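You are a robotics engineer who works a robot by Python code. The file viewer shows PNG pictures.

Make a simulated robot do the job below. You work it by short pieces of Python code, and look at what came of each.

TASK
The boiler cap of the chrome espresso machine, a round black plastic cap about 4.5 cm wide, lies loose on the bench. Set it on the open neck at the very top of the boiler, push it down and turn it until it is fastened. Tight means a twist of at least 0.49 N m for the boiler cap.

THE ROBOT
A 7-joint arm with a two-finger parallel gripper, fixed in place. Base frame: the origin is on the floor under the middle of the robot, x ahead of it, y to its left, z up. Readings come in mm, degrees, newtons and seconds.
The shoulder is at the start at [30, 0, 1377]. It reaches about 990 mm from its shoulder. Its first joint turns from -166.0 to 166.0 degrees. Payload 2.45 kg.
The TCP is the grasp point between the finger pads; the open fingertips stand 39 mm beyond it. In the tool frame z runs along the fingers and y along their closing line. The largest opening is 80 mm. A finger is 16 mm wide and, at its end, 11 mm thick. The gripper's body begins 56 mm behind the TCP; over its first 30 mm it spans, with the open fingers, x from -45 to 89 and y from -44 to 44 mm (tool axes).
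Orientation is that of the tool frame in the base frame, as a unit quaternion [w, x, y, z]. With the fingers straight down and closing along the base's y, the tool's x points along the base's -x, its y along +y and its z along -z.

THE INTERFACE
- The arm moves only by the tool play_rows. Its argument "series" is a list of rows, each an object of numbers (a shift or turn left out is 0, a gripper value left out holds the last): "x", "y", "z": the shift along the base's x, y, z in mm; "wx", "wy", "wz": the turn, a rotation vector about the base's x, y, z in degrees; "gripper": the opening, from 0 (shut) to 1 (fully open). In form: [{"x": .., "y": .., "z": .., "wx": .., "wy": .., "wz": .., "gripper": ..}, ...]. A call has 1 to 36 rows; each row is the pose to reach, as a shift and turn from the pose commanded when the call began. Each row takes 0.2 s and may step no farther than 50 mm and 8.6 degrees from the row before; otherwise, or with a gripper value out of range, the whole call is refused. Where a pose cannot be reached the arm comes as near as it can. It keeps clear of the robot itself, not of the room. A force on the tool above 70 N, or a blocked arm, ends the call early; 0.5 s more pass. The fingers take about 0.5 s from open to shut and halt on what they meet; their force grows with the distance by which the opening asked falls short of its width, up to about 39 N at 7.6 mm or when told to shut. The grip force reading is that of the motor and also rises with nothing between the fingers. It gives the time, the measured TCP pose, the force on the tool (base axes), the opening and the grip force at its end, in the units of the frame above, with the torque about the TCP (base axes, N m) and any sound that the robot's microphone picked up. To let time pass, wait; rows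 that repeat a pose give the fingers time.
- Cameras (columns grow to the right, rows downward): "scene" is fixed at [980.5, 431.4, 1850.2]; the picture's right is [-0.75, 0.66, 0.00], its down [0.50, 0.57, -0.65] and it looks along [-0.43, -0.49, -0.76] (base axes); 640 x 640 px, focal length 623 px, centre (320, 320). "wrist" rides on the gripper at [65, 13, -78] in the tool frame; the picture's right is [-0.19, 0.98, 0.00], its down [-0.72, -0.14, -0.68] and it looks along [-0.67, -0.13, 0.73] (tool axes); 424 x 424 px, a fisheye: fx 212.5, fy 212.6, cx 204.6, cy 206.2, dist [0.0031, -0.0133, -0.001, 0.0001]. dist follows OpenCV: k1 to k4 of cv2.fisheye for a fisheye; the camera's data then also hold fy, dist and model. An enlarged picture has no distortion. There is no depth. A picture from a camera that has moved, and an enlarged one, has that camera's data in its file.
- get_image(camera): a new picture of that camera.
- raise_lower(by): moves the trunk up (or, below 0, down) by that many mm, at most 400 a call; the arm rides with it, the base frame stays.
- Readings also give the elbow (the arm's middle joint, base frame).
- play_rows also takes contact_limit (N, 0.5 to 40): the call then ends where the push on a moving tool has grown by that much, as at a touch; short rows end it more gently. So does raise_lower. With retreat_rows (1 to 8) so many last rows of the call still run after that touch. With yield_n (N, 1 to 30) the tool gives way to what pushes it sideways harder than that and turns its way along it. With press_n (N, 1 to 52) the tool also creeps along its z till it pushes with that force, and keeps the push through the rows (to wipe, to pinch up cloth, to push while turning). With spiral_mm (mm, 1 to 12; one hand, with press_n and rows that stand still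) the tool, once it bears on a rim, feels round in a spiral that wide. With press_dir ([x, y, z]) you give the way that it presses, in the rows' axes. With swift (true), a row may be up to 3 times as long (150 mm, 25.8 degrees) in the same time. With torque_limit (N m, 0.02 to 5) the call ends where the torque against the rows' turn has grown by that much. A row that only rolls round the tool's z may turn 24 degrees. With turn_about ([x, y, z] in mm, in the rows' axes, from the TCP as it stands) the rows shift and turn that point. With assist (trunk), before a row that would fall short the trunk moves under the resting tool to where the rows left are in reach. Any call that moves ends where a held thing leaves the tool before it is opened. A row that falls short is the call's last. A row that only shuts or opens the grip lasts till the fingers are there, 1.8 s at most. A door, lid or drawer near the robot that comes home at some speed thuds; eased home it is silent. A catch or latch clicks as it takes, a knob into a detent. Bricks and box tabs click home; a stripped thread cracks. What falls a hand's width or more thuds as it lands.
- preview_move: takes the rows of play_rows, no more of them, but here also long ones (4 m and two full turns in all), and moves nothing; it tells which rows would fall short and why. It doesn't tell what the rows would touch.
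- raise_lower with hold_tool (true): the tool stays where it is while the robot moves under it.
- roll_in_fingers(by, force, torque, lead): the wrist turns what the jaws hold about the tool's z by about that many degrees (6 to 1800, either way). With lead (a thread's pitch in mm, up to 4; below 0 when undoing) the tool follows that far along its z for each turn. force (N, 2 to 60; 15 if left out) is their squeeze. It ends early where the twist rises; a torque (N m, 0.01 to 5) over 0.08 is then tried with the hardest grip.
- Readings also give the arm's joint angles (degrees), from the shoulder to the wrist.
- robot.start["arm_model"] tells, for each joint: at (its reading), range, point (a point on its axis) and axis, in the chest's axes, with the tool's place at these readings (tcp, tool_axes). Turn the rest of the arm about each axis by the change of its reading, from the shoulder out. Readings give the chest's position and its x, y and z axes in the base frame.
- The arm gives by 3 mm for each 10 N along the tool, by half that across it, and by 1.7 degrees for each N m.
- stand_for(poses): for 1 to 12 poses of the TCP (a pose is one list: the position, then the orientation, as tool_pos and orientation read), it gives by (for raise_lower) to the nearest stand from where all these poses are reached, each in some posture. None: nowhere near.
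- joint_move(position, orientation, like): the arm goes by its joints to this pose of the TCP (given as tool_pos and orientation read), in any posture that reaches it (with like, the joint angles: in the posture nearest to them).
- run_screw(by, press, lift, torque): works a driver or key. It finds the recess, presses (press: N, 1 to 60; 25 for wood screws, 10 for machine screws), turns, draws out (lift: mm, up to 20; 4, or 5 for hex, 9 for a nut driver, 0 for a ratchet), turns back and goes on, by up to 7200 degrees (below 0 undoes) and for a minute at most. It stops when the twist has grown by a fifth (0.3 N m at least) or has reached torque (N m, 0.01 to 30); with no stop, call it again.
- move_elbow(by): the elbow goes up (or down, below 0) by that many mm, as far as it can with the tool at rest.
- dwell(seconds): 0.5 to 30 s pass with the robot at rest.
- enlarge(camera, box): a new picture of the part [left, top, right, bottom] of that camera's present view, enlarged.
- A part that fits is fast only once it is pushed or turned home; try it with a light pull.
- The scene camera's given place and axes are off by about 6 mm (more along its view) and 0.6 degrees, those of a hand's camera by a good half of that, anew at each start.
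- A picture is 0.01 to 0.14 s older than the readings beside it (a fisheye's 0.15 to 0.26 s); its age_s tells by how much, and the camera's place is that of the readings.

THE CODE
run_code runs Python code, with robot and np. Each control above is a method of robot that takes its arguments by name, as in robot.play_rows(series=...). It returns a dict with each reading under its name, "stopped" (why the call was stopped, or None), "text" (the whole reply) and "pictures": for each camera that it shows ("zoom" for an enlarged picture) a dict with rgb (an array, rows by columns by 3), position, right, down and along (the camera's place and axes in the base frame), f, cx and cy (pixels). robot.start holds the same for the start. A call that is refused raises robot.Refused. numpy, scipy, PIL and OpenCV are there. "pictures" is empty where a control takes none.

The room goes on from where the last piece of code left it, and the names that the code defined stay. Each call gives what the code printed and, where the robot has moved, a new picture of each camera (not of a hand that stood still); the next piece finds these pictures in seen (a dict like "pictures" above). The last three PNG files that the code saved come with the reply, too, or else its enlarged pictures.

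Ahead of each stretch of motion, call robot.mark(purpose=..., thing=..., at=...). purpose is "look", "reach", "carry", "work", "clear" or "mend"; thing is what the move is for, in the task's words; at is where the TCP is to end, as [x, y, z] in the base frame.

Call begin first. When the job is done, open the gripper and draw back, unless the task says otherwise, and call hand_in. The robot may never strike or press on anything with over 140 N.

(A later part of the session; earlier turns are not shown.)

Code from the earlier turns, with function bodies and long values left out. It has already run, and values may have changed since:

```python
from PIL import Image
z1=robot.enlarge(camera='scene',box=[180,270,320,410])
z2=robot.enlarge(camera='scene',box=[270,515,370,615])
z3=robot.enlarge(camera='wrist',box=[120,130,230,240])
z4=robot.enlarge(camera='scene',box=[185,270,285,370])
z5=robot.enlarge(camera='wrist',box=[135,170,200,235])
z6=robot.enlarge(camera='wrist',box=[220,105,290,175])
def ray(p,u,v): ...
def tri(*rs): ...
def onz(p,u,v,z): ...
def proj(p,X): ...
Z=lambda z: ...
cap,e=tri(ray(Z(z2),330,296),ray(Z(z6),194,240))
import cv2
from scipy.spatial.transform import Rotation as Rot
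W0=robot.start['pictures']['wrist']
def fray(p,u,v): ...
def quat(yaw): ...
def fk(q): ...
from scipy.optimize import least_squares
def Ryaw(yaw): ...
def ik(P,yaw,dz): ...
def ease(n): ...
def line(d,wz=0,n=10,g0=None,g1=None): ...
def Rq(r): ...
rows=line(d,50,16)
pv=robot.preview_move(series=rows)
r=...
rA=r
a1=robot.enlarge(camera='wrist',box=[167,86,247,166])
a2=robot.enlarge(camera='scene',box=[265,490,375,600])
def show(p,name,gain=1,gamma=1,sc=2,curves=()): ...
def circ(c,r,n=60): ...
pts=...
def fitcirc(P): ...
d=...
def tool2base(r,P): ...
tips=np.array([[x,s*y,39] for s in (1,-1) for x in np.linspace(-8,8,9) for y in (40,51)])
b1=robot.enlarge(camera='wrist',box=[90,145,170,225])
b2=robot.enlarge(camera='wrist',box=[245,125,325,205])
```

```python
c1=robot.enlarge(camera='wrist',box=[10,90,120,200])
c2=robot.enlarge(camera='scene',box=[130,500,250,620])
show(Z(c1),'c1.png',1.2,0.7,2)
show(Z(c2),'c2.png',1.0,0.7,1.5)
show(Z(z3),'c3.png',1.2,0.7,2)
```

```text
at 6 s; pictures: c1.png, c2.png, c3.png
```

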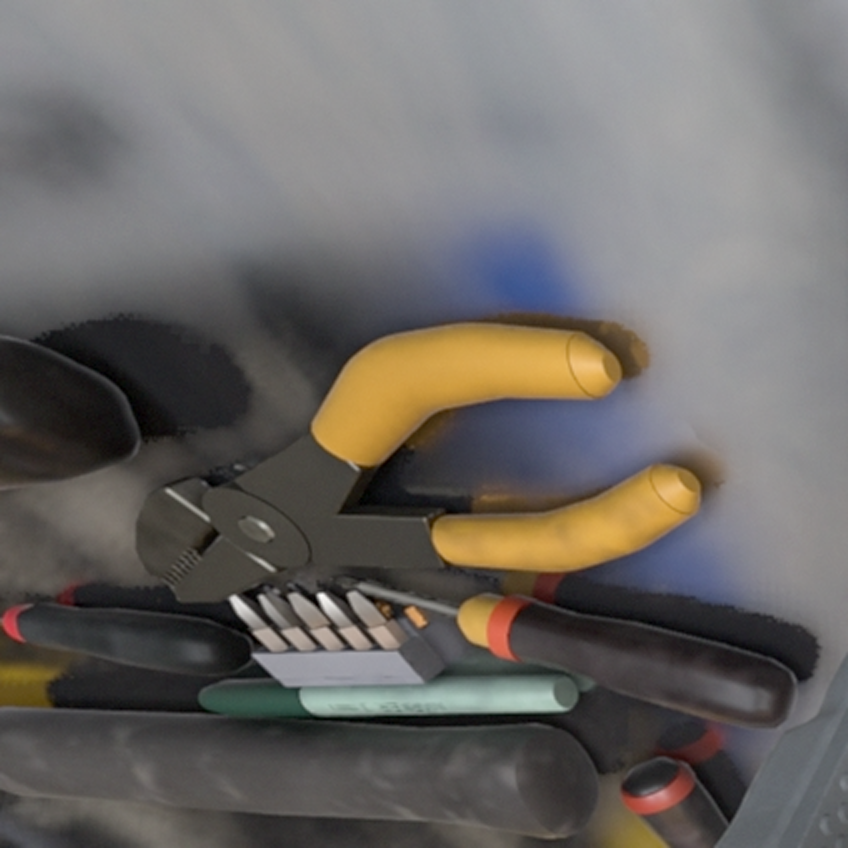

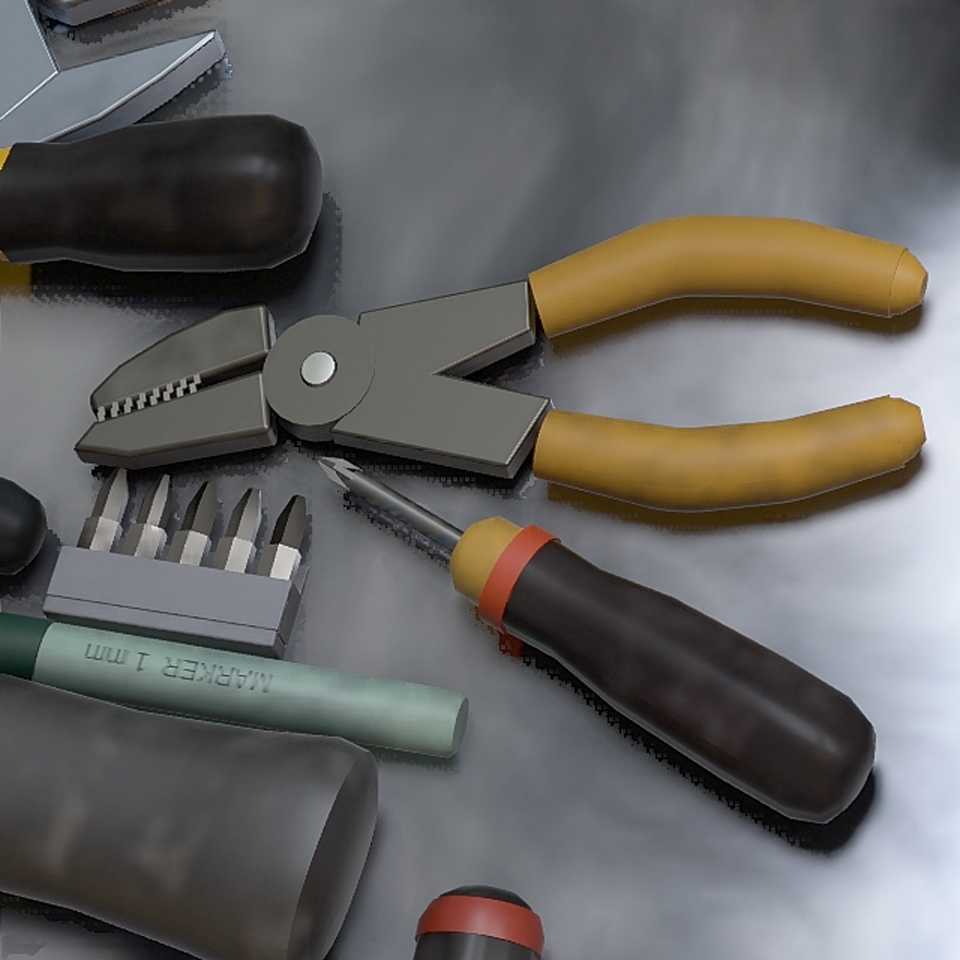

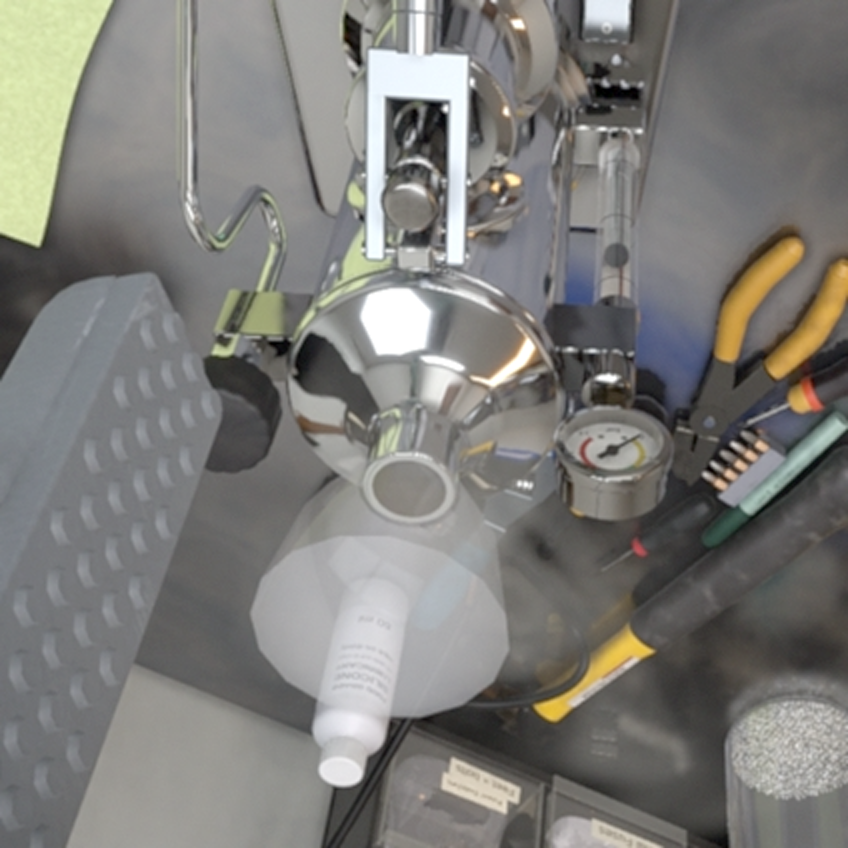

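```python
def Rc(p): 
    M=np.c_[p['right'],p['down'],p['along']];U,_,Vt=np.linalg.svd(M);return U@Vt
def corr(p,e):
    R=Rc(p);q=dict(p);q['position']=np.array(p['position'])+R@e[:3]
    R2=R@Rot.from_rotvec(np.radians(e[3:6])).as_matrix()
    q['right'],q['down'],q['along']=R2.T;return q
def isS(p): return abs(p['position'][2]-1850.2)<0.5
obs={ 'cap':[(Z(a1),212.5,251.5),(Z(z6),194,240),(Z(z2),330,296.5)],
 'neck':[(Z(z4),317,402),(Z(z5),231.5,141.5)],
 'rivet':[(Z(c1),257/2,529/2),(Z(c2),318/1.5,368/1.5),(Z(z3),709/2,423/2)],
 'h1':[(Z(c1),612/2,370/2),(Z(c2),924/1.5,286/1.5),(Z(z3),797/2,243/2)],
 'h2':[(Z(c1),692/2,484/2),(Z(c2),922/1.5,426/1.5)],
 'mk':[(Z(c1),566/2,694/2),(Z(c2),460/1.5,726/1.5),(Z(z3),841/2,417/2)],
 'crotch':[(Z(c1),336/2,514/2),(Z(c2),434/1.5,373/1.5)],
 'fork1':[(Z(z1),570,262),(Z(z3),368/2,52/2)],
 'fork2':[(Z(z1),608,323),(Z(z3),469/2,57/2)],
}
# tool-fixed points: (picture, reading, sx, sy, u, v)
tobs=[(Z(b1),rA,1,-1,524/2,238/2),(Z(b1),rA,-1,-1,607/2,422/2),(Z(b2),rA,1,1,196/2,250/2),
      (Z(a2),rA,-1,-1,219/1.5,585/1.5),(Z(a2),rA,-1,1,727/1.5,573/1.5)]
def BA(obs,tobs,verbose=True):
    names=list(obs)
    x0=np.r_[np.zeros(12),8,40.7,39,np.concatenate([tri(*[ray(*o) for o in obs[n]])[0] for n in names])]
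    def f(x):
        es,ew=x[:6],x[6:12];res=[es/np.array([4,4,7,.4,.4,.4]),ew/np.array([2.2,2.2,3.5,.22,.22,.22]),(x[12:15]-[8,40.7,39])/[.4,.4,.6]]
        for i,n in enumerate(names):
            X=x[15+3*i:18+3*i]
            for p,u,v in obs[n]:
                q=corr(p,es if isS(p) else ew);dist=np.linalg.norm(X-q['position'])
                sig=np.hypot(0.3,dist*(0.0004 if isS(p) else 0.0012))
                o,d=ray(q,u,v);res.append(np.cross(X-o,d)/sig)
        for p,r,sx,sy,u,v in tobs:
            X=tool2base(r,[sx*x[12],sy*(x[13]-(79.9-r['gripper_width'])/2),x[14]])[0]
            o,d=ray(corr(p,es if isS(p) else ew),u,v);res.append(np.cross(X-o,d)/(0.6 if isS(p) else 0.3))
        return np.concatenate(res)
    s=least_squares(f,x0);C=np.linalg.inv(s.jac.T@s.jac);sd=np.sqrt(np.diag(C))
    P={n:s.x[15+3*i:18+3*i] for i,n in enumerate(names)}
    if verbose:
        print('cost',2*s.cost);print('es',s.x[:6].round(2),'ew',s.x[6:12].round(2),s.x[12:15].round(2))
        for i,n in enumerate(names): print(n,P[n].round(1),sd[15+3*i:18+3*i].round(1))
    return s.x[:6],s.x[6:12],P
es,ew,P=BA(obs,tobs)
A1=corr(Z(a1),ew);z=P['cap'][2]
print(fitcirc(np.array([onz(A1,u,v,z) for u,v in pts])))
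t=onz(A1,455/2,262/2,z);print('bottom',tri((t,np.array([0,0,1.])),ray(A1,445/2,157/2)))
Z2=corr(Z(z2),es);print('scene dia',np.linalg.norm(onz(Z2,239,296,z)-onz(Z2,422,296,z)))
```

```text
cost 17.873908745915685
es [ 0.26 -0.48 -2.57 -0.12  0.31 -0.45] ew [ 2.88 -2.54  0.08 -0.04  0.17 -0.01] [ 7.92 40.86 38.89]
cap [762.5 199.6 927. ] [0.4 0.4 1.2]
neck [ 713.5  -40.1 1195.2] [0.9 0.8 1.5]
rivet [916.9  27.1 909.6] [0.9 1.  1.3]
h1 [820.7  88.5 906.7] [0.6 0.7 1.3]
h2 [836.8 109.8 906.1] [0.7 0.6 1.3]
mk [932.4  97.5 904.2] [0.9 0.8 1.2]
crotch [900.8  41.7 908. ] [0.8 0.9 1.3]
fork1 [ 602.4  -25.3 1132.6] [0.9 0.7 1.8]
fork2 [ 609.7    2.7 1132.9] [0.8 0.7 1.7]
(array([763.45843231, 200.74843233]), np.float64(21.289917497260024), np.float64(0.15944815663621068))
bottom (array([745.77098694, 189.00562474, 896.01438772]), [0.08241704164183156, 0.08241704164167954])
scene dia 41.896040819348556
at 6 s; pictures: none, as the robot has not moved
```

```python
G=np.array([762.7,199.8,944.0])
robot.mark(purpose='reach',thing='boiler cap',at=G.tolist())
r=robot.play_rows(series=line(G-np.array(rA['tool_pos']),0,6,1.0,0.75));print(r['text']);rB=r
d1=robot.enlarge(camera='wrist',box=[135,100,285,250])
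D1=corr(Z(d1),ew)
show(D1,'d1.png',1.5,0.6,2,[(circ(P['cap'],21),(255,0,0)),(circ(tool2base(r,[0,0,r['tool_pos'][2]-P['cap'][2]])[0],21),(0,255,0))])
```

```text
clock: 8.2
tool_pos: [759.1, 197.6, 945.0]
orientation: [-0.001, -0.423, 0.906, -0.001]
wrist_force: [-0.7, -0.3, 0.2]
torque: [-0.02, 0.01, 0.03]
gripper_width: 61.0
grasp_force: 0.1
joint angles: [-12.6, 82.9, 8.4, 35.2, -9.5, 62.4, -31.9]
elbow: [425.1, 93.2, 1289.9]
joints allow a turn about the tool's z of: [220.0, -150.0]
trunk travel left (down, up): [-305.0, 235.0]
chest position: [-0.4, -0.3, 1277.1]
chest axes: [[1.0, 0.0013, 0.0002], [-0.0013, 1.0, -0.0002], [-0.0002, 0.0002, 1.0]]
at 8 s; pictures: scene, wrist, d1.png
```

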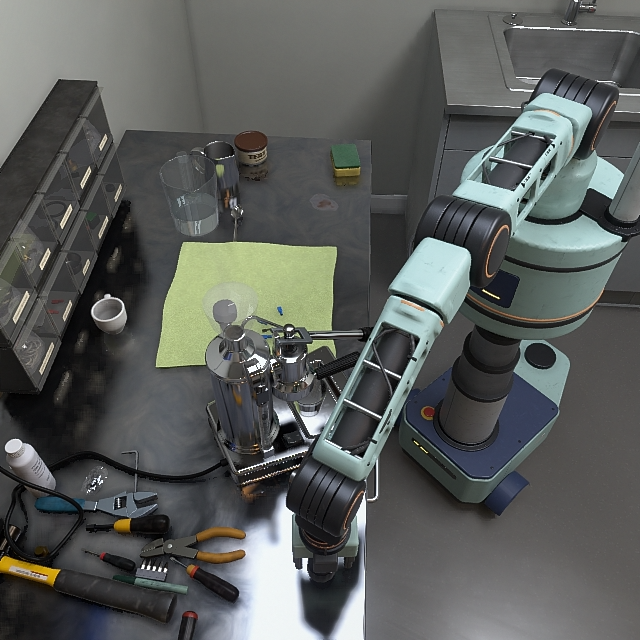

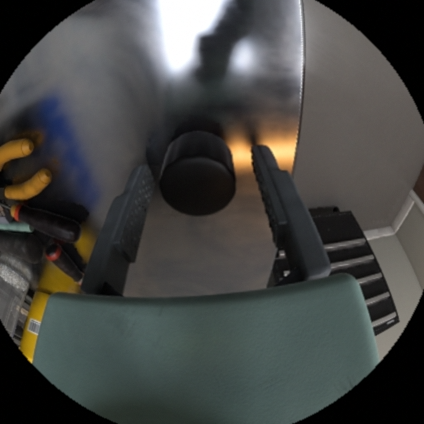

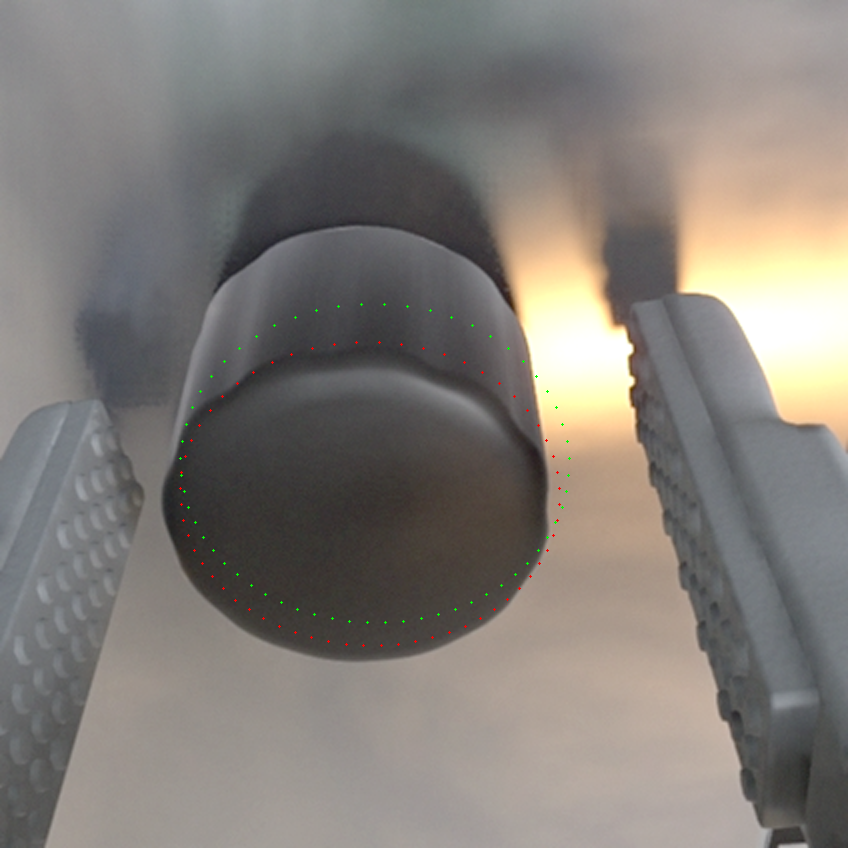

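```python
ptsB=np.array([[163,495],[180,562],[235,620],[300,653],[360,660],[440,646],[510,603],[548,535],[540,450],[490,385],[380,350],[280,360],[200,405]])/2
for z in (924,926,928,930):
    c,R,sd=fitcirc(np.array([onz(D1,u,v,z) for u,v in ptsB]));print(z,c.round(1),round(R,2),round(sd,2),'| A',[np.round(k,2) for k in fitcirc(np.array([onz(A1,u,v,z) for u,v in pts]))])
    t=onz(D1,370/2,350/2,z);print('   bottom',tri((t,np.array([0,0,1.])),ray(D1,365/2,225/2)))
    print('   tool',Rq(rB).T@(np.r_[c,z]-rB['tool_pos']))
print(proj(D1,tool2base(rB,[[7.9,-31.4,38.9],[-7.9,-31.4,38.9],[7.9,31.4,38.9]]))*2)
print(Rq(rB).T@(Z(d1)['position']-rB['tool_pos']),Rq(rA).T@(Z(a1)['position']-rA['tool_pos']))
```

```text
924 [766.4 201. ] 22.57 0.24 | A [array([764.4 , 201.57]), np.float64(21.68), np.float64(0.16)]
   bottom (array([748.41269457, 187.77869222, 893.30637362]), [0.5006933067315952, 0.5006933067316354])
   tool [-7.34359742 -3.43277322 20.98387696]
926 [765.2 200. ] 22.1 0.23 | A [array([763.76, 201.02]), np.float64(21.42), np.float64(0.16)]
   bottom (array([747.52078422, 187.11947295, 895.94711926]), [0.49024106977763854, 0.49024106977765647])
   tool [-5.80766731 -3.06268237 18.98759483]
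928 [763.9 199.1] 21.63 0.23 | A [array([763.13, 200.46]), np.float64(21.15), np.float64(0.16)]
   bottom (array([746.62887386, 186.46025368, 898.58786491]), [0.47978883282375095, 0.4797888328236745])
   tool [-4.2717372  -2.69259153 16.99131271]
930 [762.6 198.2] 21.16 0.22 | A [array([762.5, 199.9]), np.float64(20.89), np.float64(0.16)]
   bottom (array([745.7369635 , 185.80103441, 901.22861055]), [0.46933659586973003, 0.46933659586982707])
   tool [-2.73580708 -2.32250068 14.99503058]
[[111.59465042 370.15012528]
 [155.69117454 473.9785842 ]
 [630.76368195 276.61262463]]
[ 65.01762831  11.12474457 -76.4381977 ] [ 65.18782015  11.58353415 -76.86598624]
at 8 s; pictures: none, as the robot has not moved
```

```python
for r_,p in ((robot.start,W0),(rA,Z(a1)),(rA,Z(b1)),(rB,Z(d1))):
    M=Rq(r_).T@Rc(p);print(Rq(r_).T@(p['position']-r_['tool_pos']),Rot.from_matrix(M).as_rotvec(degrees=True))
def camdir(p,u,v):
    d=np.array([(u-p['cx'])/p['f'],(v-p['cy'])/p['f'],1]);return d/np.linalg.norm(d)
Mt=Rq(rA).T@Rc(Z(a1));Ct=np.array([65,12.5,-78])+Mt@ew[:3];Mt2=Mt@Rot.from_rotvec(np.radians(ew[3:])).as_matrix()
def tool_on(p,u,v,z):
    d=Mt2@camdir(p,u,v);return Ct+d*(z-Ct[2])/d[2]
for p,u,v in ((Z(b1),262,119),(Z(b1),303.5,211),(Z(b2),98,125),(Z(d1),50,200),(Z(d1),71.5,248.5),(Z(d1),316,152.5)):
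    print(tool_on(p,u,v,39).round(2))
print({a:b for a,b in Z(d1).items() if a!='rgb'})
e1=robot.enlarge(camera='wrist',box=[110,145,170,205])
e2=robot.enlarge(camera='wrist',box=[235,125,295,185])
show(Z(e1),'b1.png',1.5,0.7,2);show(Z(e2),'b2.png',1.5,0.7,2)
```

```text
[ 64.74427036  12.         -77.92964427] [-30.89659318 -37.64507771  95.82779845]
[ 65.18782015  11.58353415 -76.86598624] [-31.10475707 -37.60810873  95.92307442]
[ 65.18782015  11.58353415 -76.86598624] [-31.10475707 -37.60810873  95.92307442]
[ 65.01762831  11.12474457 -76.4381977 ] [-31.16850195 -37.78359659  95.7873628 ]
[  7.23 -40.4   39.  ]
[ -8.9  -40.87  39.  ]
[ 6.95 42.03 39.  ]
[  3.76 -33.44  39.  ]
[-11.78 -33.44  39.  ]
[ 3.75 33.19 39.  ]
{'position': array([ 708.9,  155.1, 1021.6]), 'right': array([-6.285e-01,  7.778e-01, -4.000e-04]), 'down': array([0.5691, 0.4601, 0.6816]), 'along': array([ 0.5303,  0.4281, -0.7317]), 'f': 522.8, 'cx': 195.1, 'cy': 305.4, 'age_s': 0.169}
at 8 s; pictures: b1.png, b2.png
```

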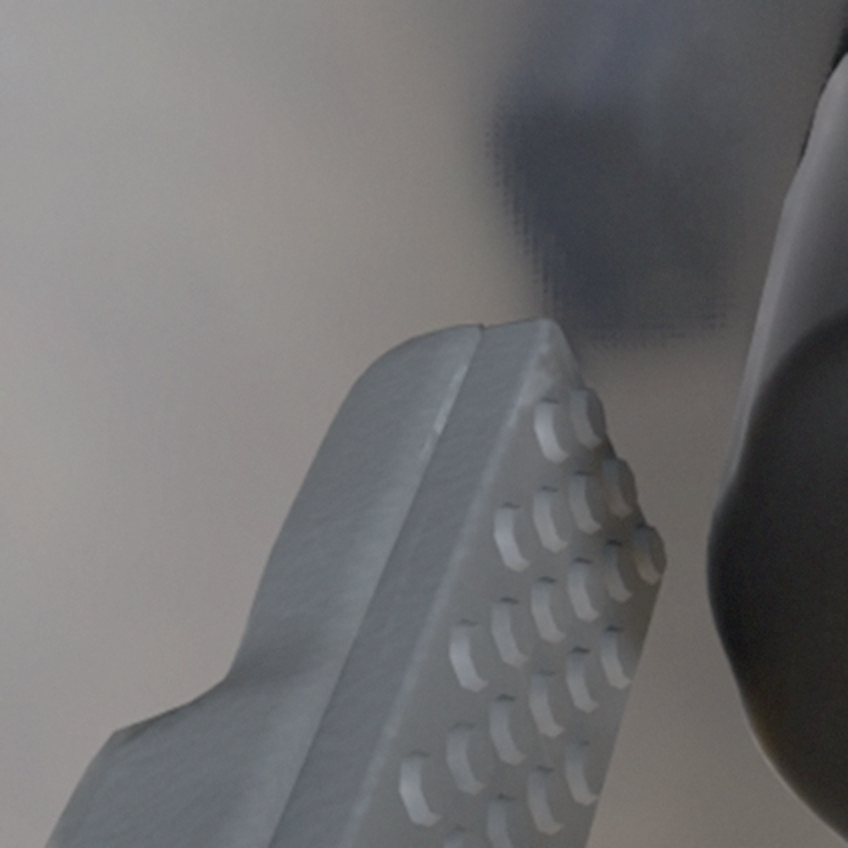

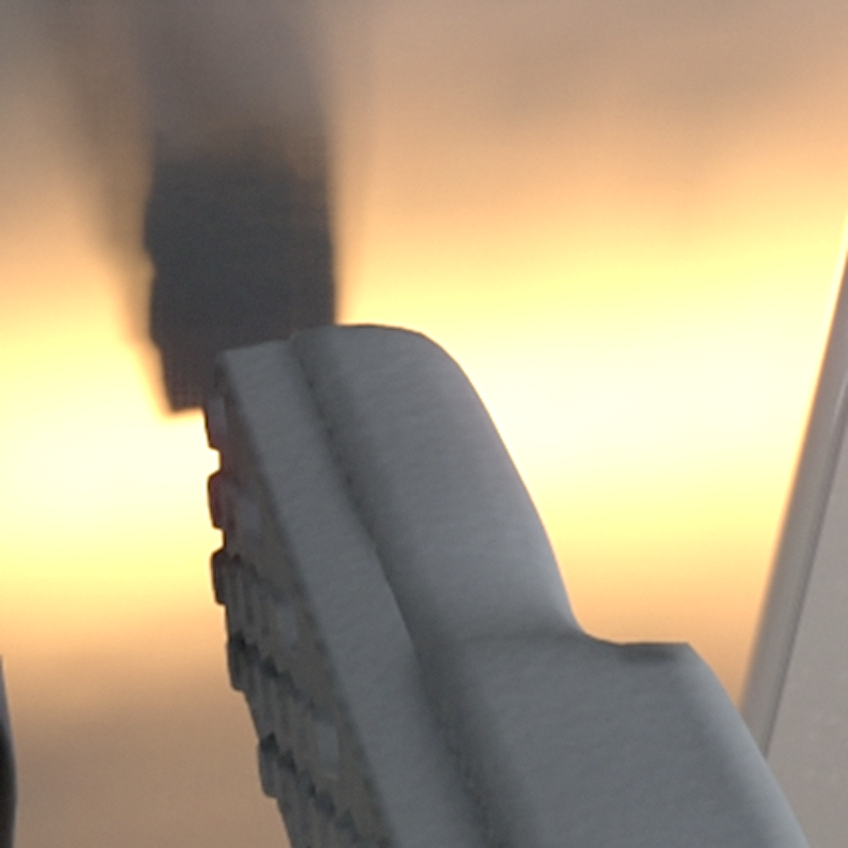

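```python
print(Ct)
for z in (12,13,14,15,16):
    c,R,sd=fitcirc(np.array([tool_on(Z(d1),u,v,z) for u,v in ptsB]));print(z,c.round(2),round(R,2),(Rq(rB)@np.r_[c,0]).round(2))
for z in (32,33,34,35):
    print(z,tool_on(Z(e1),552/2,319/2,z).round(2),tool_on(Z(e2),221/2,351/2,z).round(2))
```

```text
[ 66.21532866  15.67594785 -76.21530317]
12 [-1.25 -0.53] 20.77 [ 1.21  0.62 -0.  ]
13 [-2.01 -0.71] 21.0 [ 1.84  1.09 -0.  ]
14 [-2.78 -0.9 ] 21.24 [ 2.47  1.56 -0.01]
15 [-3.54 -1.08] 21.47 [ 3.1   2.02 -0.01]
16 [-4.31 -1.26] 21.71 [ 3.73  2.49 -0.01]
32 [  7.71 -30.57  32.  ] [ 7.71 32.22 32.  ]
33 [  7.17 -30.99  33.  ] [ 7.17 32.38 33.  ]
34 [  6.63 -31.42  34.  ] [ 6.63 32.53 34.  ]
35 [  6.09 -31.85  35.  ] [ 6.09 32.68 35.  ]
at 8 s; pictures: none, as the robot has not moved
```

```python
robot.mark(purpose='reach',thing='boiler cap',at=[761.6,198.7,938])
rows=[{'x':1.3,'y':0.6,'z':-3,'gripper':0.68},{'x':2.5,'y':1.1,'z':-6,'gripper':0.66},{'x':2.5,'y':1.1,'z':-7,'gripper':0.62},{'x':2.5,'y':1.1,'z':-7,'gripper':0.0}]
r=robot.play_rows(series=rows);print(r['text']);rC=r
f1=robot.enlarge(camera='wrist',box=[135,110,285,260])
show(Z(f1),'d1.png',1.5,0.6,2)
```

```text
clock: 9.9
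tool_pos: [764.4, 197.3, 935.9]
orientation: [-0.002, -0.422, 0.906, 0.0]
wrist_force: [0.3, 0.1, -0.2]
torque: [0.0, -0.03, -0.02]
gripper_width: 42.4
grasp_force: 38.4
joint angles: [-12.8, 85.2, 8.4, 31.5, -9.4, 63.8, -32.2]
elbow: [426.9, 97.7, 1269.5]
joints allow a turn about the tool's z of: [210.0, -150.0]
trunk travel left (down, up): [-305.0, 235.0]
chest position: [0.9, 0.3, 1275.4]
chest axes: [[1.0, 0.0002, -0.0004], [-0.0002, 1.0, -0.0001], [0.0004, 0.0001, 1.0]]
at 10 s; pictures: scene, wrist, d1.png
```

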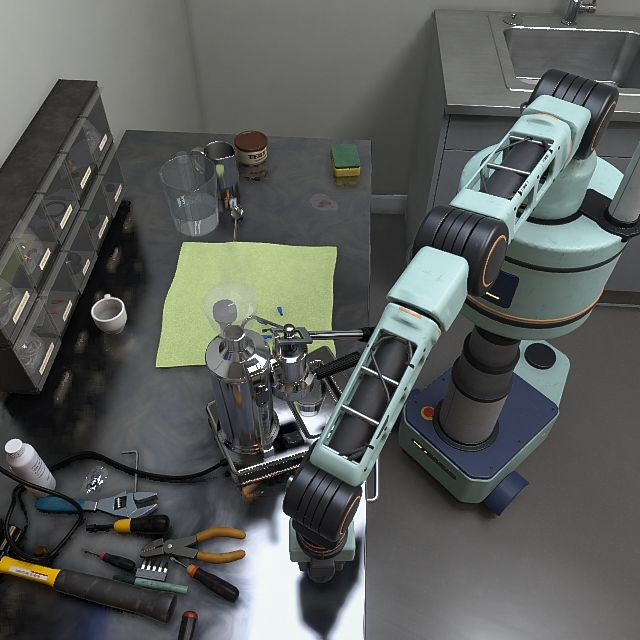

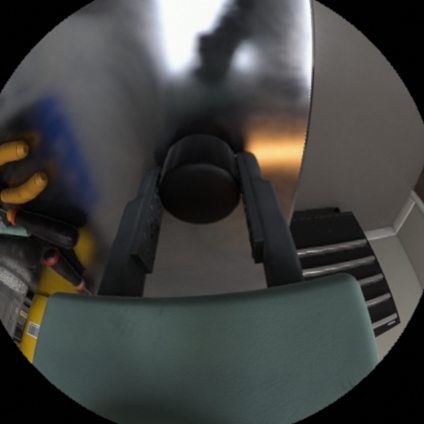

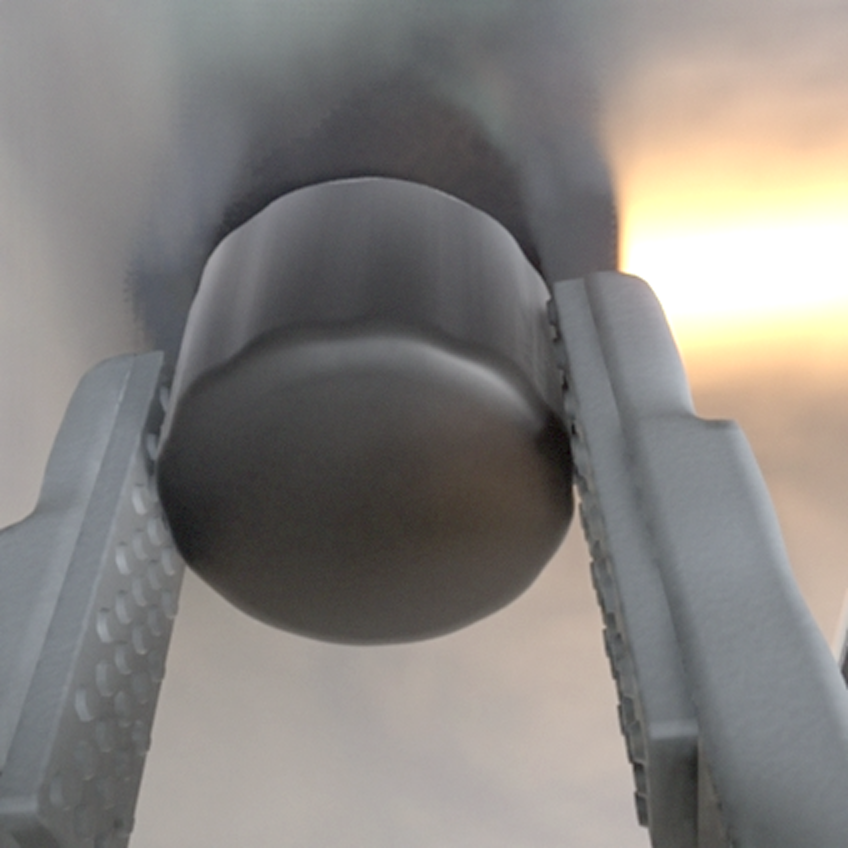

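```python
ptsC=np.array([[158,480],[182,555],[240,608],[310,637],[372,645],[450,632],[525,585],[573,510],[560,422],[497,358],[380,322],[275,330],[192,385]])/2
for z in (5,6,7,8):
    c,R,sd=fitcirc(np.array([tool_on(Z(f1),u,v,z) for u,v in ptsC]));print(z,c.round(2),round(R,2))
for z in (28,30,32): print(z,tool_on(Z(f1),163/2,352/2,z).round(2),tool_on(Z(f1),554/2,283/2,z).round(2))
def bez(Ps,n):
    Ps=np.array(Ps,float);t=np.linspace(0,1,400)[:,None]
    B=(1-t)**3*Ps[0]+3*(1-t)**2*t*Ps[1]+3*(1-t)*t**2*Ps[2]+t**3*Ps[3]
    L=np.r_[0,np.cumsum(np.linalg.norm(np.diff(B,axis=0),axis=1))];s=ease(n)
    return np.stack([np.interp(s*L[-1],L,B[:,k]) for k in range(3)],1),s
P0=np.array([763.0,198.0,937.0]);H=np.array([713.5,-40.1,1322])
B,s=bez([P0,[763,198,1200],[730,160,1340],H],26)
rows=[{'x':float(b[0]-P0[0]),'y':float(b[1]-P0[1]),'z':float(b[2]-P0[2]),'wz':float(110*max(0,(k-0.02)/0.98))} for b,k in zip(B,s)]
pv=robot.preview_move(series=rows);print(pv['text'])
if pv['text'].startswith('every row'):
    robot.mark(purpose='carry',thing='boiler cap',at=H.tolist())
    r=robot.play_rows(series=rows);print(r['text']);rD=r
```

```text
5 [-1.04  0.46] 20.79
6 [-1.87  0.28] 21.05
7 [-2.7   0.09] 21.3
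8 [-3.52 -0.1 ] 21.56
28 [  6.42 -21.85  28.  ] [ 6.47 22.55 28.  ]
30 [  5.27 -22.57  30.  ] [ 5.32 22.68 30.  ]
32 [  4.12 -23.29  32.  ] [ 4.17 22.82 32.  ]
every row is in reach
clock: 15.6
tool_pos: [713.5, -40.0, 1319.8]
orientation: [0.0, 0.985, -0.175, -0.001]
wrist_force: [0.5, 0.3, -0.6]
torque: [-0.02, 0.01, 0.04]
gripper_width: 42.4
grasp_force: 39.0
joint angles: [16.9, 46.3, 29.7, 54.9, -21.2, 83.4, -152.8]
elbow: [336.2, -75.1, 1530.7]
joints allow a turn about the tool's z of: [350.0, -20.0]
trunk travel left (down, up): [-305.0, 235.0]
chest position: [0.8, 0.1, 1275.5]
chest axes: [[1.0, 0.0002, -0.0004], [-0.0002, 1.0, 0.0], [0.0004, 0.0, 1.0]]
at 16 s; pictures: scene, wrist
```

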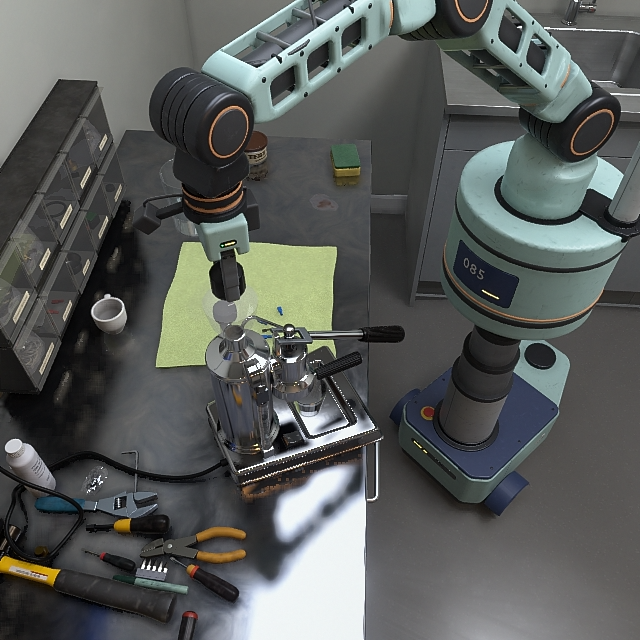

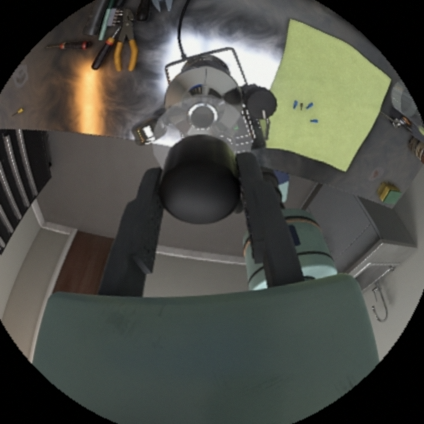

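```python
g1=robot.enlarge(camera='wrist',box=[163,72,243,152])
g2=robot.enlarge(camera='scene',box=[178,248,288,358])
g3=robot.enlarge(camera='wrist',box=[135,110,285,260])
capT=np.array([-1.7,0.3,6.]);capB=np.array([-1.7,0.3,35.])
show(corr(Z(g1),ew),'a1.png',1.0,0.9,2,[(circ(P['neck'],14.5),(255,0,0))])
show(corr(Z(g2),es),'a2.png',1.0,0.6,1.5,[(circ(P['neck'],14.5),(255,0,0)),(circ(tool2base(rD,capT)[0],21.1),(255,0,0)),(circ(tool2base(rD,capB)[0],21.1),(0,0,255))])
show(Z(g3),'d1.png',1.5,0.6,2)
```

```text
at 16 s; pictures: a1.png, a2.png, d1.png
```

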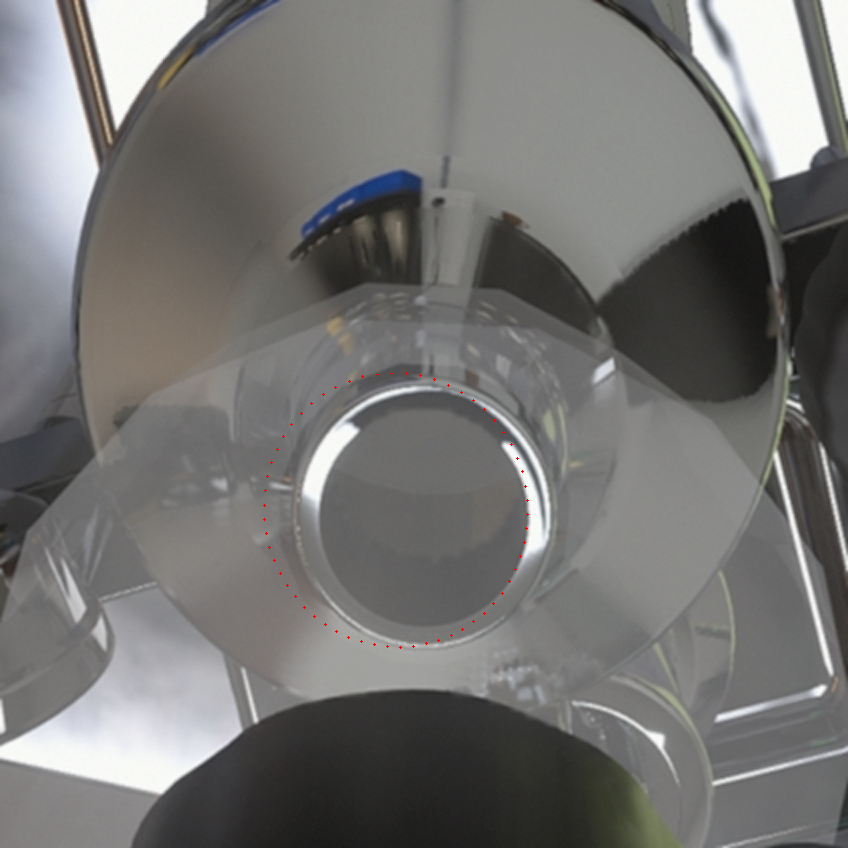

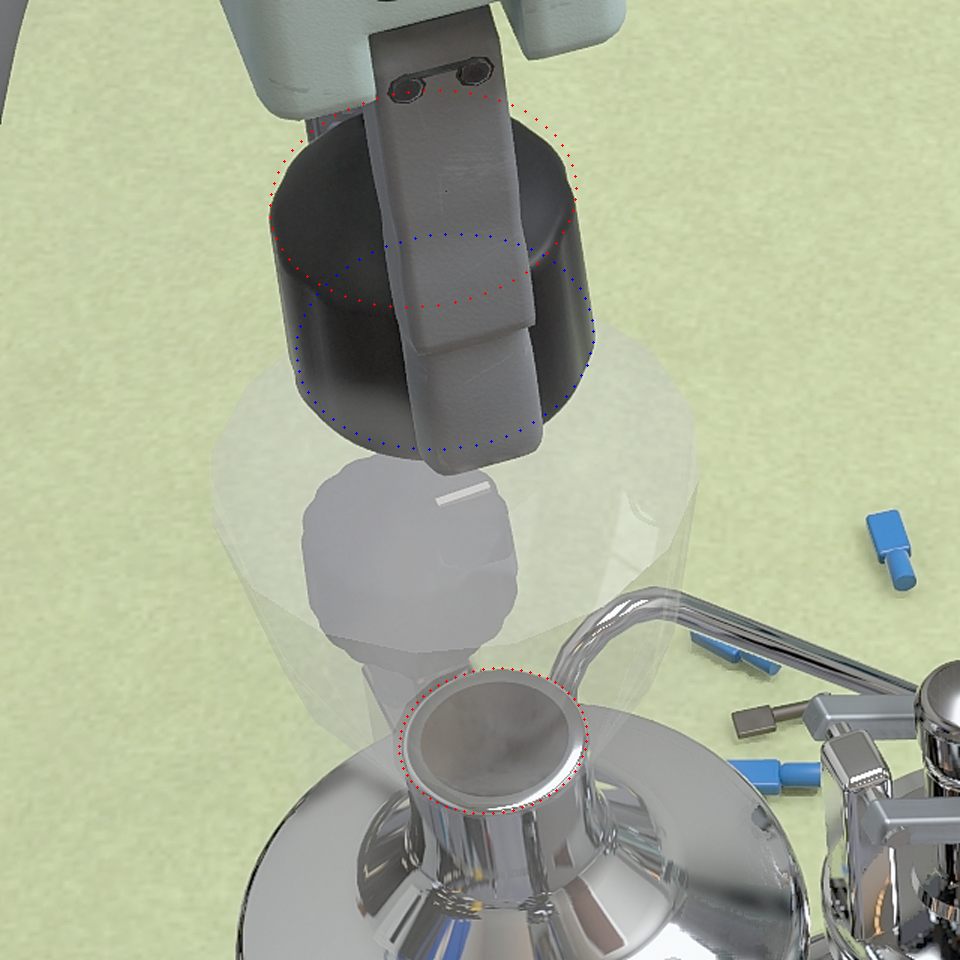

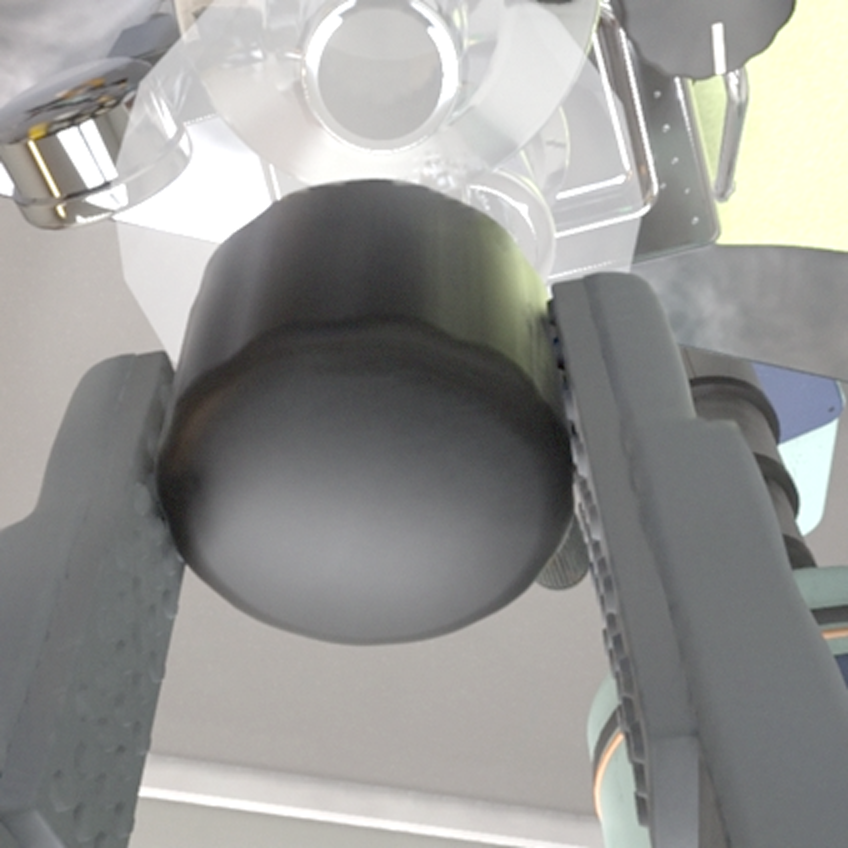

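```python
ptsN=np.array([[320,510],[350,435],[424,402],[497,437],[528,515],[500,590],[424,626],[348,590]])/2
for z in (120,123,125,127,130):
    c,R,sd=fitcirc(np.array([tool_on(Z(g1),u,v,z) for u,v in ptsN]));print(z,c.round(2),round(R,2),round(sd,2),'shift',(Rq(rD)@np.r_[c-capB[:2],z-35]).round(2))
G2=corr(Z(g2),es)
pn=np.array([[420,742],[440,702],[495,682],[548,697],[568,735],[550,775],[492,797],[440,782]])/1.5
pc=np.array([[297,385],[315,415],[350,441],[385,454],[415,459],[545,424],[575,392],[594,345]])/1.5
cn=fitcirc(np.array([onz(G2,u,v,1195.2) for u,v in pn]));print('neck',cn)
for z in (1282,1284,1286):
    c=fitcirc(np.array([onz(G2,u,v,z) for u,v in pc]));print(z,c,cn[0]-c[0])
obs['neck'].append((Z(g1),212,257))
es2,ew2,P2=BA(obs,tobs)
```

```text
120 [0.66 2.03] 11.38 0.15 shift [  1.46  -2.41 -85.  ]
123 [-0.34  1.83] 11.55 0.16 shift [  0.58  -1.87 -88.  ]
125 [-1.01  1.69] 11.67 0.16 shift [ -0.    -1.51 -90.  ]
127 [-1.67  1.55] 11.79 0.16 shift [ -0.59  -1.15 -92.  ]
130 [-2.68  1.34] 11.96 0.16 shift [ -1.46  -0.61 -95.  ]
neck (array([713.34062534, -40.07524047]), np.float64(11.522142594691896), np.float64(0.09507905840088081))
1282 (array([711.52831718, -40.83322237]), np.float64(21.43911301019168), np.float64(0.07945223193496766)) [1.81230816 0.7579819 ]
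1284 (array([712.47362244, -39.17360438]), np.float64(21.36395012068397), np.float64(0.07917368219534089)) [ 0.8670029  -0.90163609]
1286 (array([713.4189277 , -37.51398639]), np.float64(21.28878723122015), np.float64(0.07889513245557764)) [-0.07830236 -2.56125408]
cost 28.830657345776135
es [ 0.1  -0.85 -6.76 -0.04  0.34 -0.36] ew [ 2.97 -2.42 -0.42 -0.02  0.03  0.09] [ 7.91 41.06 38.94]
cap [762.6 199.4 926.9] [0.4 0.4 1.2]
neck [ 712.5  -42.2 1194.8] [0.4 0.4 1.2]
rivet [917.3  25.7 909.2] [0.9 0.7 1.2]
h1 [820.8  87.6 906.2] [0.6 0.6 1.3]
h2 [837.  109.1 905.8] [0.7 0.5 1.3]
mk [932.9  96.4 903.7] [0.8 0.6 1.2]
crotch [901.2  40.4 907.7] [0.8 0.7 1.3]
fork1 [ 601.5  -25.7 1133.8] [0.6 0.7 1.5]
fork2 [ 608.8    2.2 1134. ] [0.6 0.6 1.4]
at 16 s; pictures: none, as the robot has not moved
```

```python
robot.mark(purpose='carry',thing='boiler cap',at=[713.7,-41.6,1236])
r=robot.play_rows(series=line([0.2,-1.6,-84],0,10),contact_limit=4);print(r['text']);rE=r
h2=robot.enlarge(camera='scene',box=[180,275,290,385])
h1=robot.enlarge(camera='wrist',box=[115,70,305,260])
H2=corr(Z(h2),es)
show(H2,'a2.png',1.0,0.6,1.5,[(circ([713.3,-40.1,1201.2],21.3),(255,0,0))])
show(Z(h1),'d1.png',1.2,0.7,2)
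```

```text
clock: 19.6
tool_pos: [713.4, -42.6, 1236.0]
orientation: [0.0, 0.985, -0.175, -0.001]
wrist_force: [0.3, -0.6, -0.9]
torque: [-0.02, 0.0, 0.0]
gripper_width: 42.4
grasp_force: 38.6
joint angles: [18.0, 48.8, 28.7, 63.6, -22.3, 72.7, -151.2]
elbow: [345.3, -85.3, 1519.1]
joints allow a turn about the tool's z of: [360.0, -30.0]
trunk travel left (down, up): [-305.0, 235.0]
chest position: [0.9, 0.1, 1275.4]
chest axes: [[1.0, 0.0002, -0.0005], [-0.0002, 1.0, 0.0], [0.0005, 0.0, 1.0]]
at 20 s; pictures: scene, wrist, a2.png, d1.png
```

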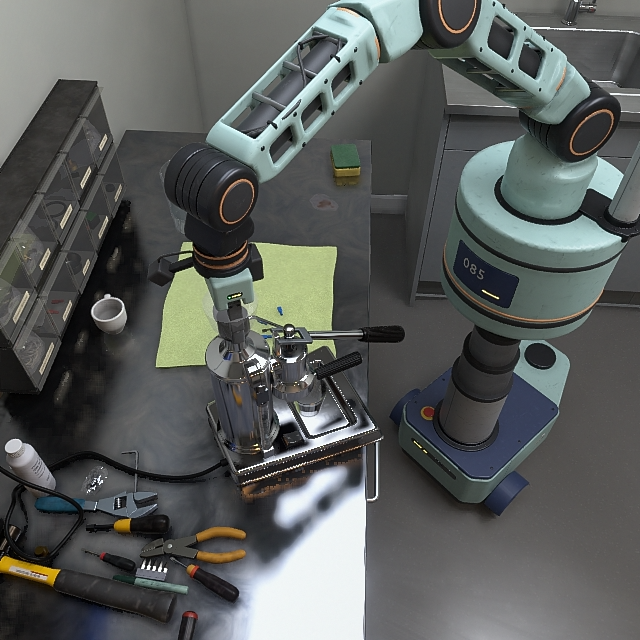

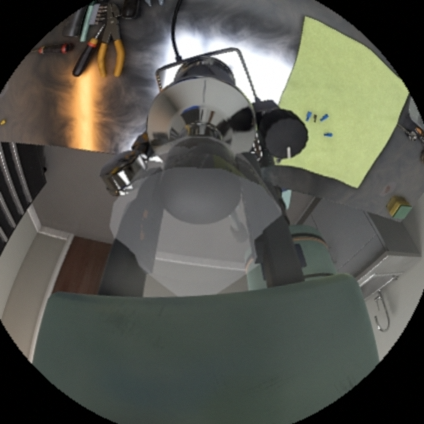

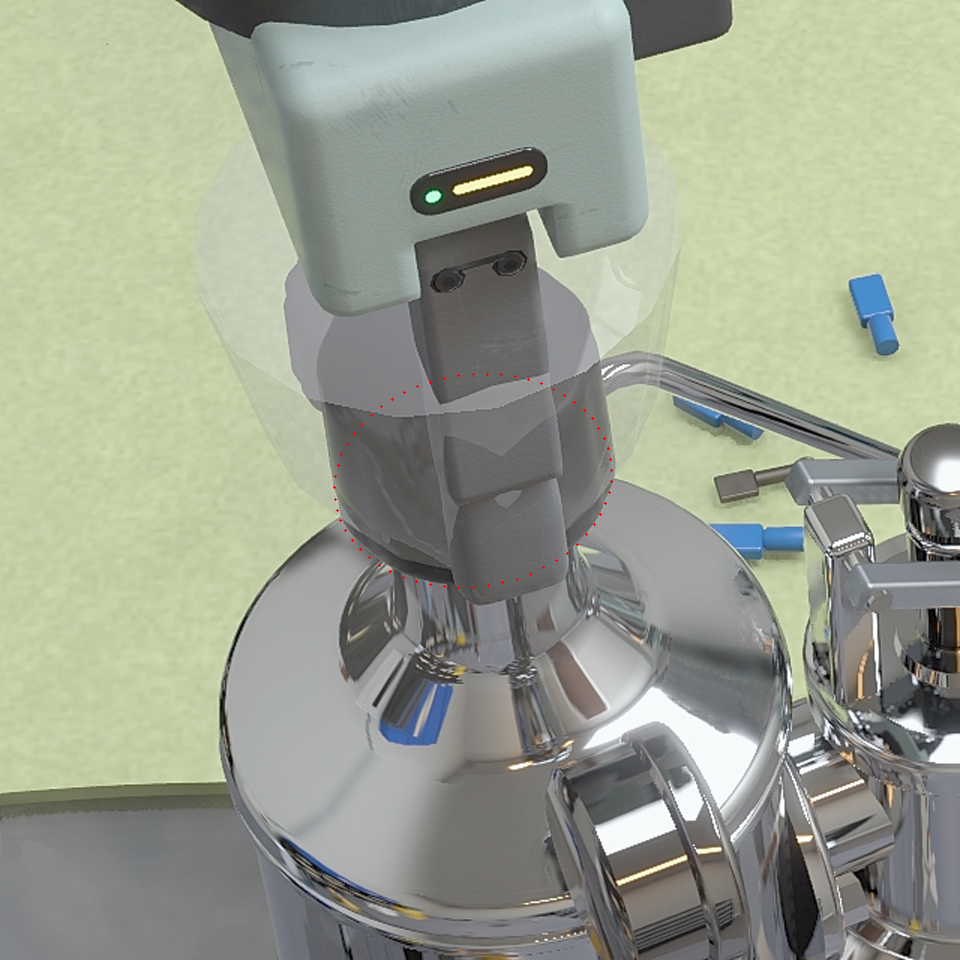

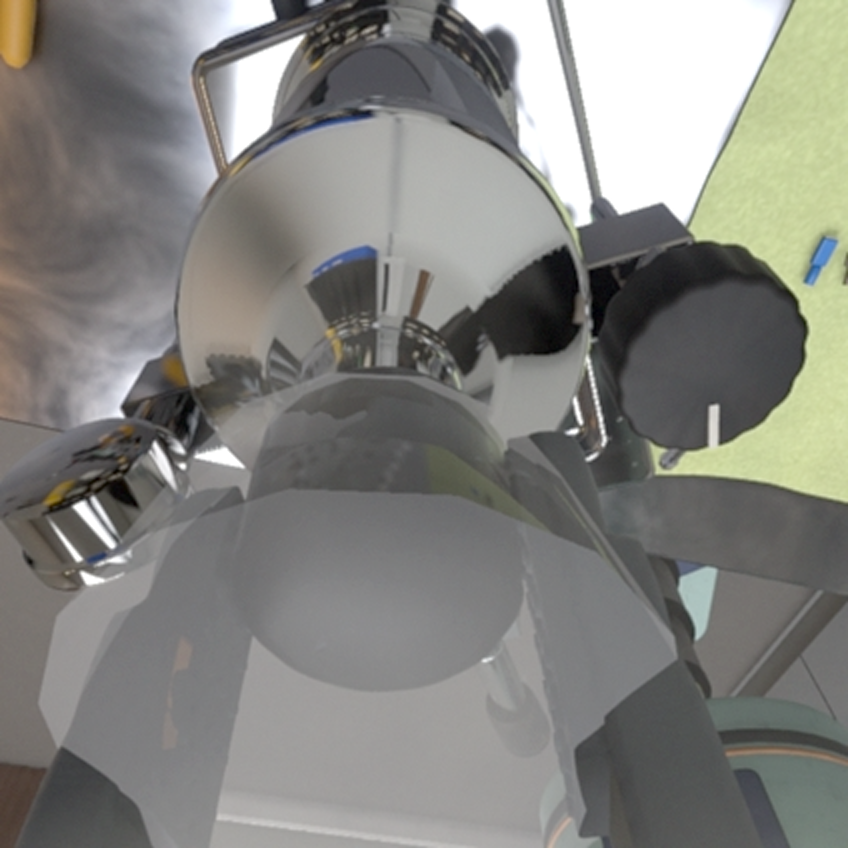

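```python
robot.mark(purpose='carry',thing='boiler cap',at=[713.5,-42.2,1215])
rows=[{'x':0.1,'y':0.3,'z':-2.0*k} for k in range(1,14)]
r=robot.play_rows(series=rows,contact_limit=5);print(r['text']);rF=r
i2=robot.enlarge(camera='scene',box=[180,275,290,385])
i1=robot.enlarge(camera='wrist',box=[115,70,305,260])
show(corr(Z(i2),es),'a2.png',1.0,0.6,1.5,[(circ([713.3,-40.1,r['tool_pos'][2]-35],21.3),(255,0,0))])
show(Z(i1),'d1.png',1.2,0.7,2)
```

```text
clock: 21.1
tool_pos: [714.9, -39.9, 1231.7]
orientation: [0.0, 0.985, -0.175, -0.001]
wrist_force: [1.5, 0.3, 0.0]
torque: [-0.02, -0.02, 0.02]
gripper_width: 42.4
grasp_force: 38.7
joint angles: [18.0, 49.0, 28.6, 63.9, -22.3, 72.3, -151.1]
elbow: [346.8, -83.4, 1515.7]
joints allow a turn about the tool's z of: [360.0, -30.0]
trunk travel left (down, up): [-305.0, 235.0]
chest position: [0.8, 0.1, 1275.4]
chest axes: [[1.0, 0.0001, -0.0004], [-0.0001, 1.0, 0.0], [0.0004, 0.0, 1.0]]
stopped in row 5: the force on the tool changed by as much as was asked; the commanded pose now lies on the row's line, as far along as the tool got
at 21 s; pictures: scene, wrist, a2.png, d1.png
```

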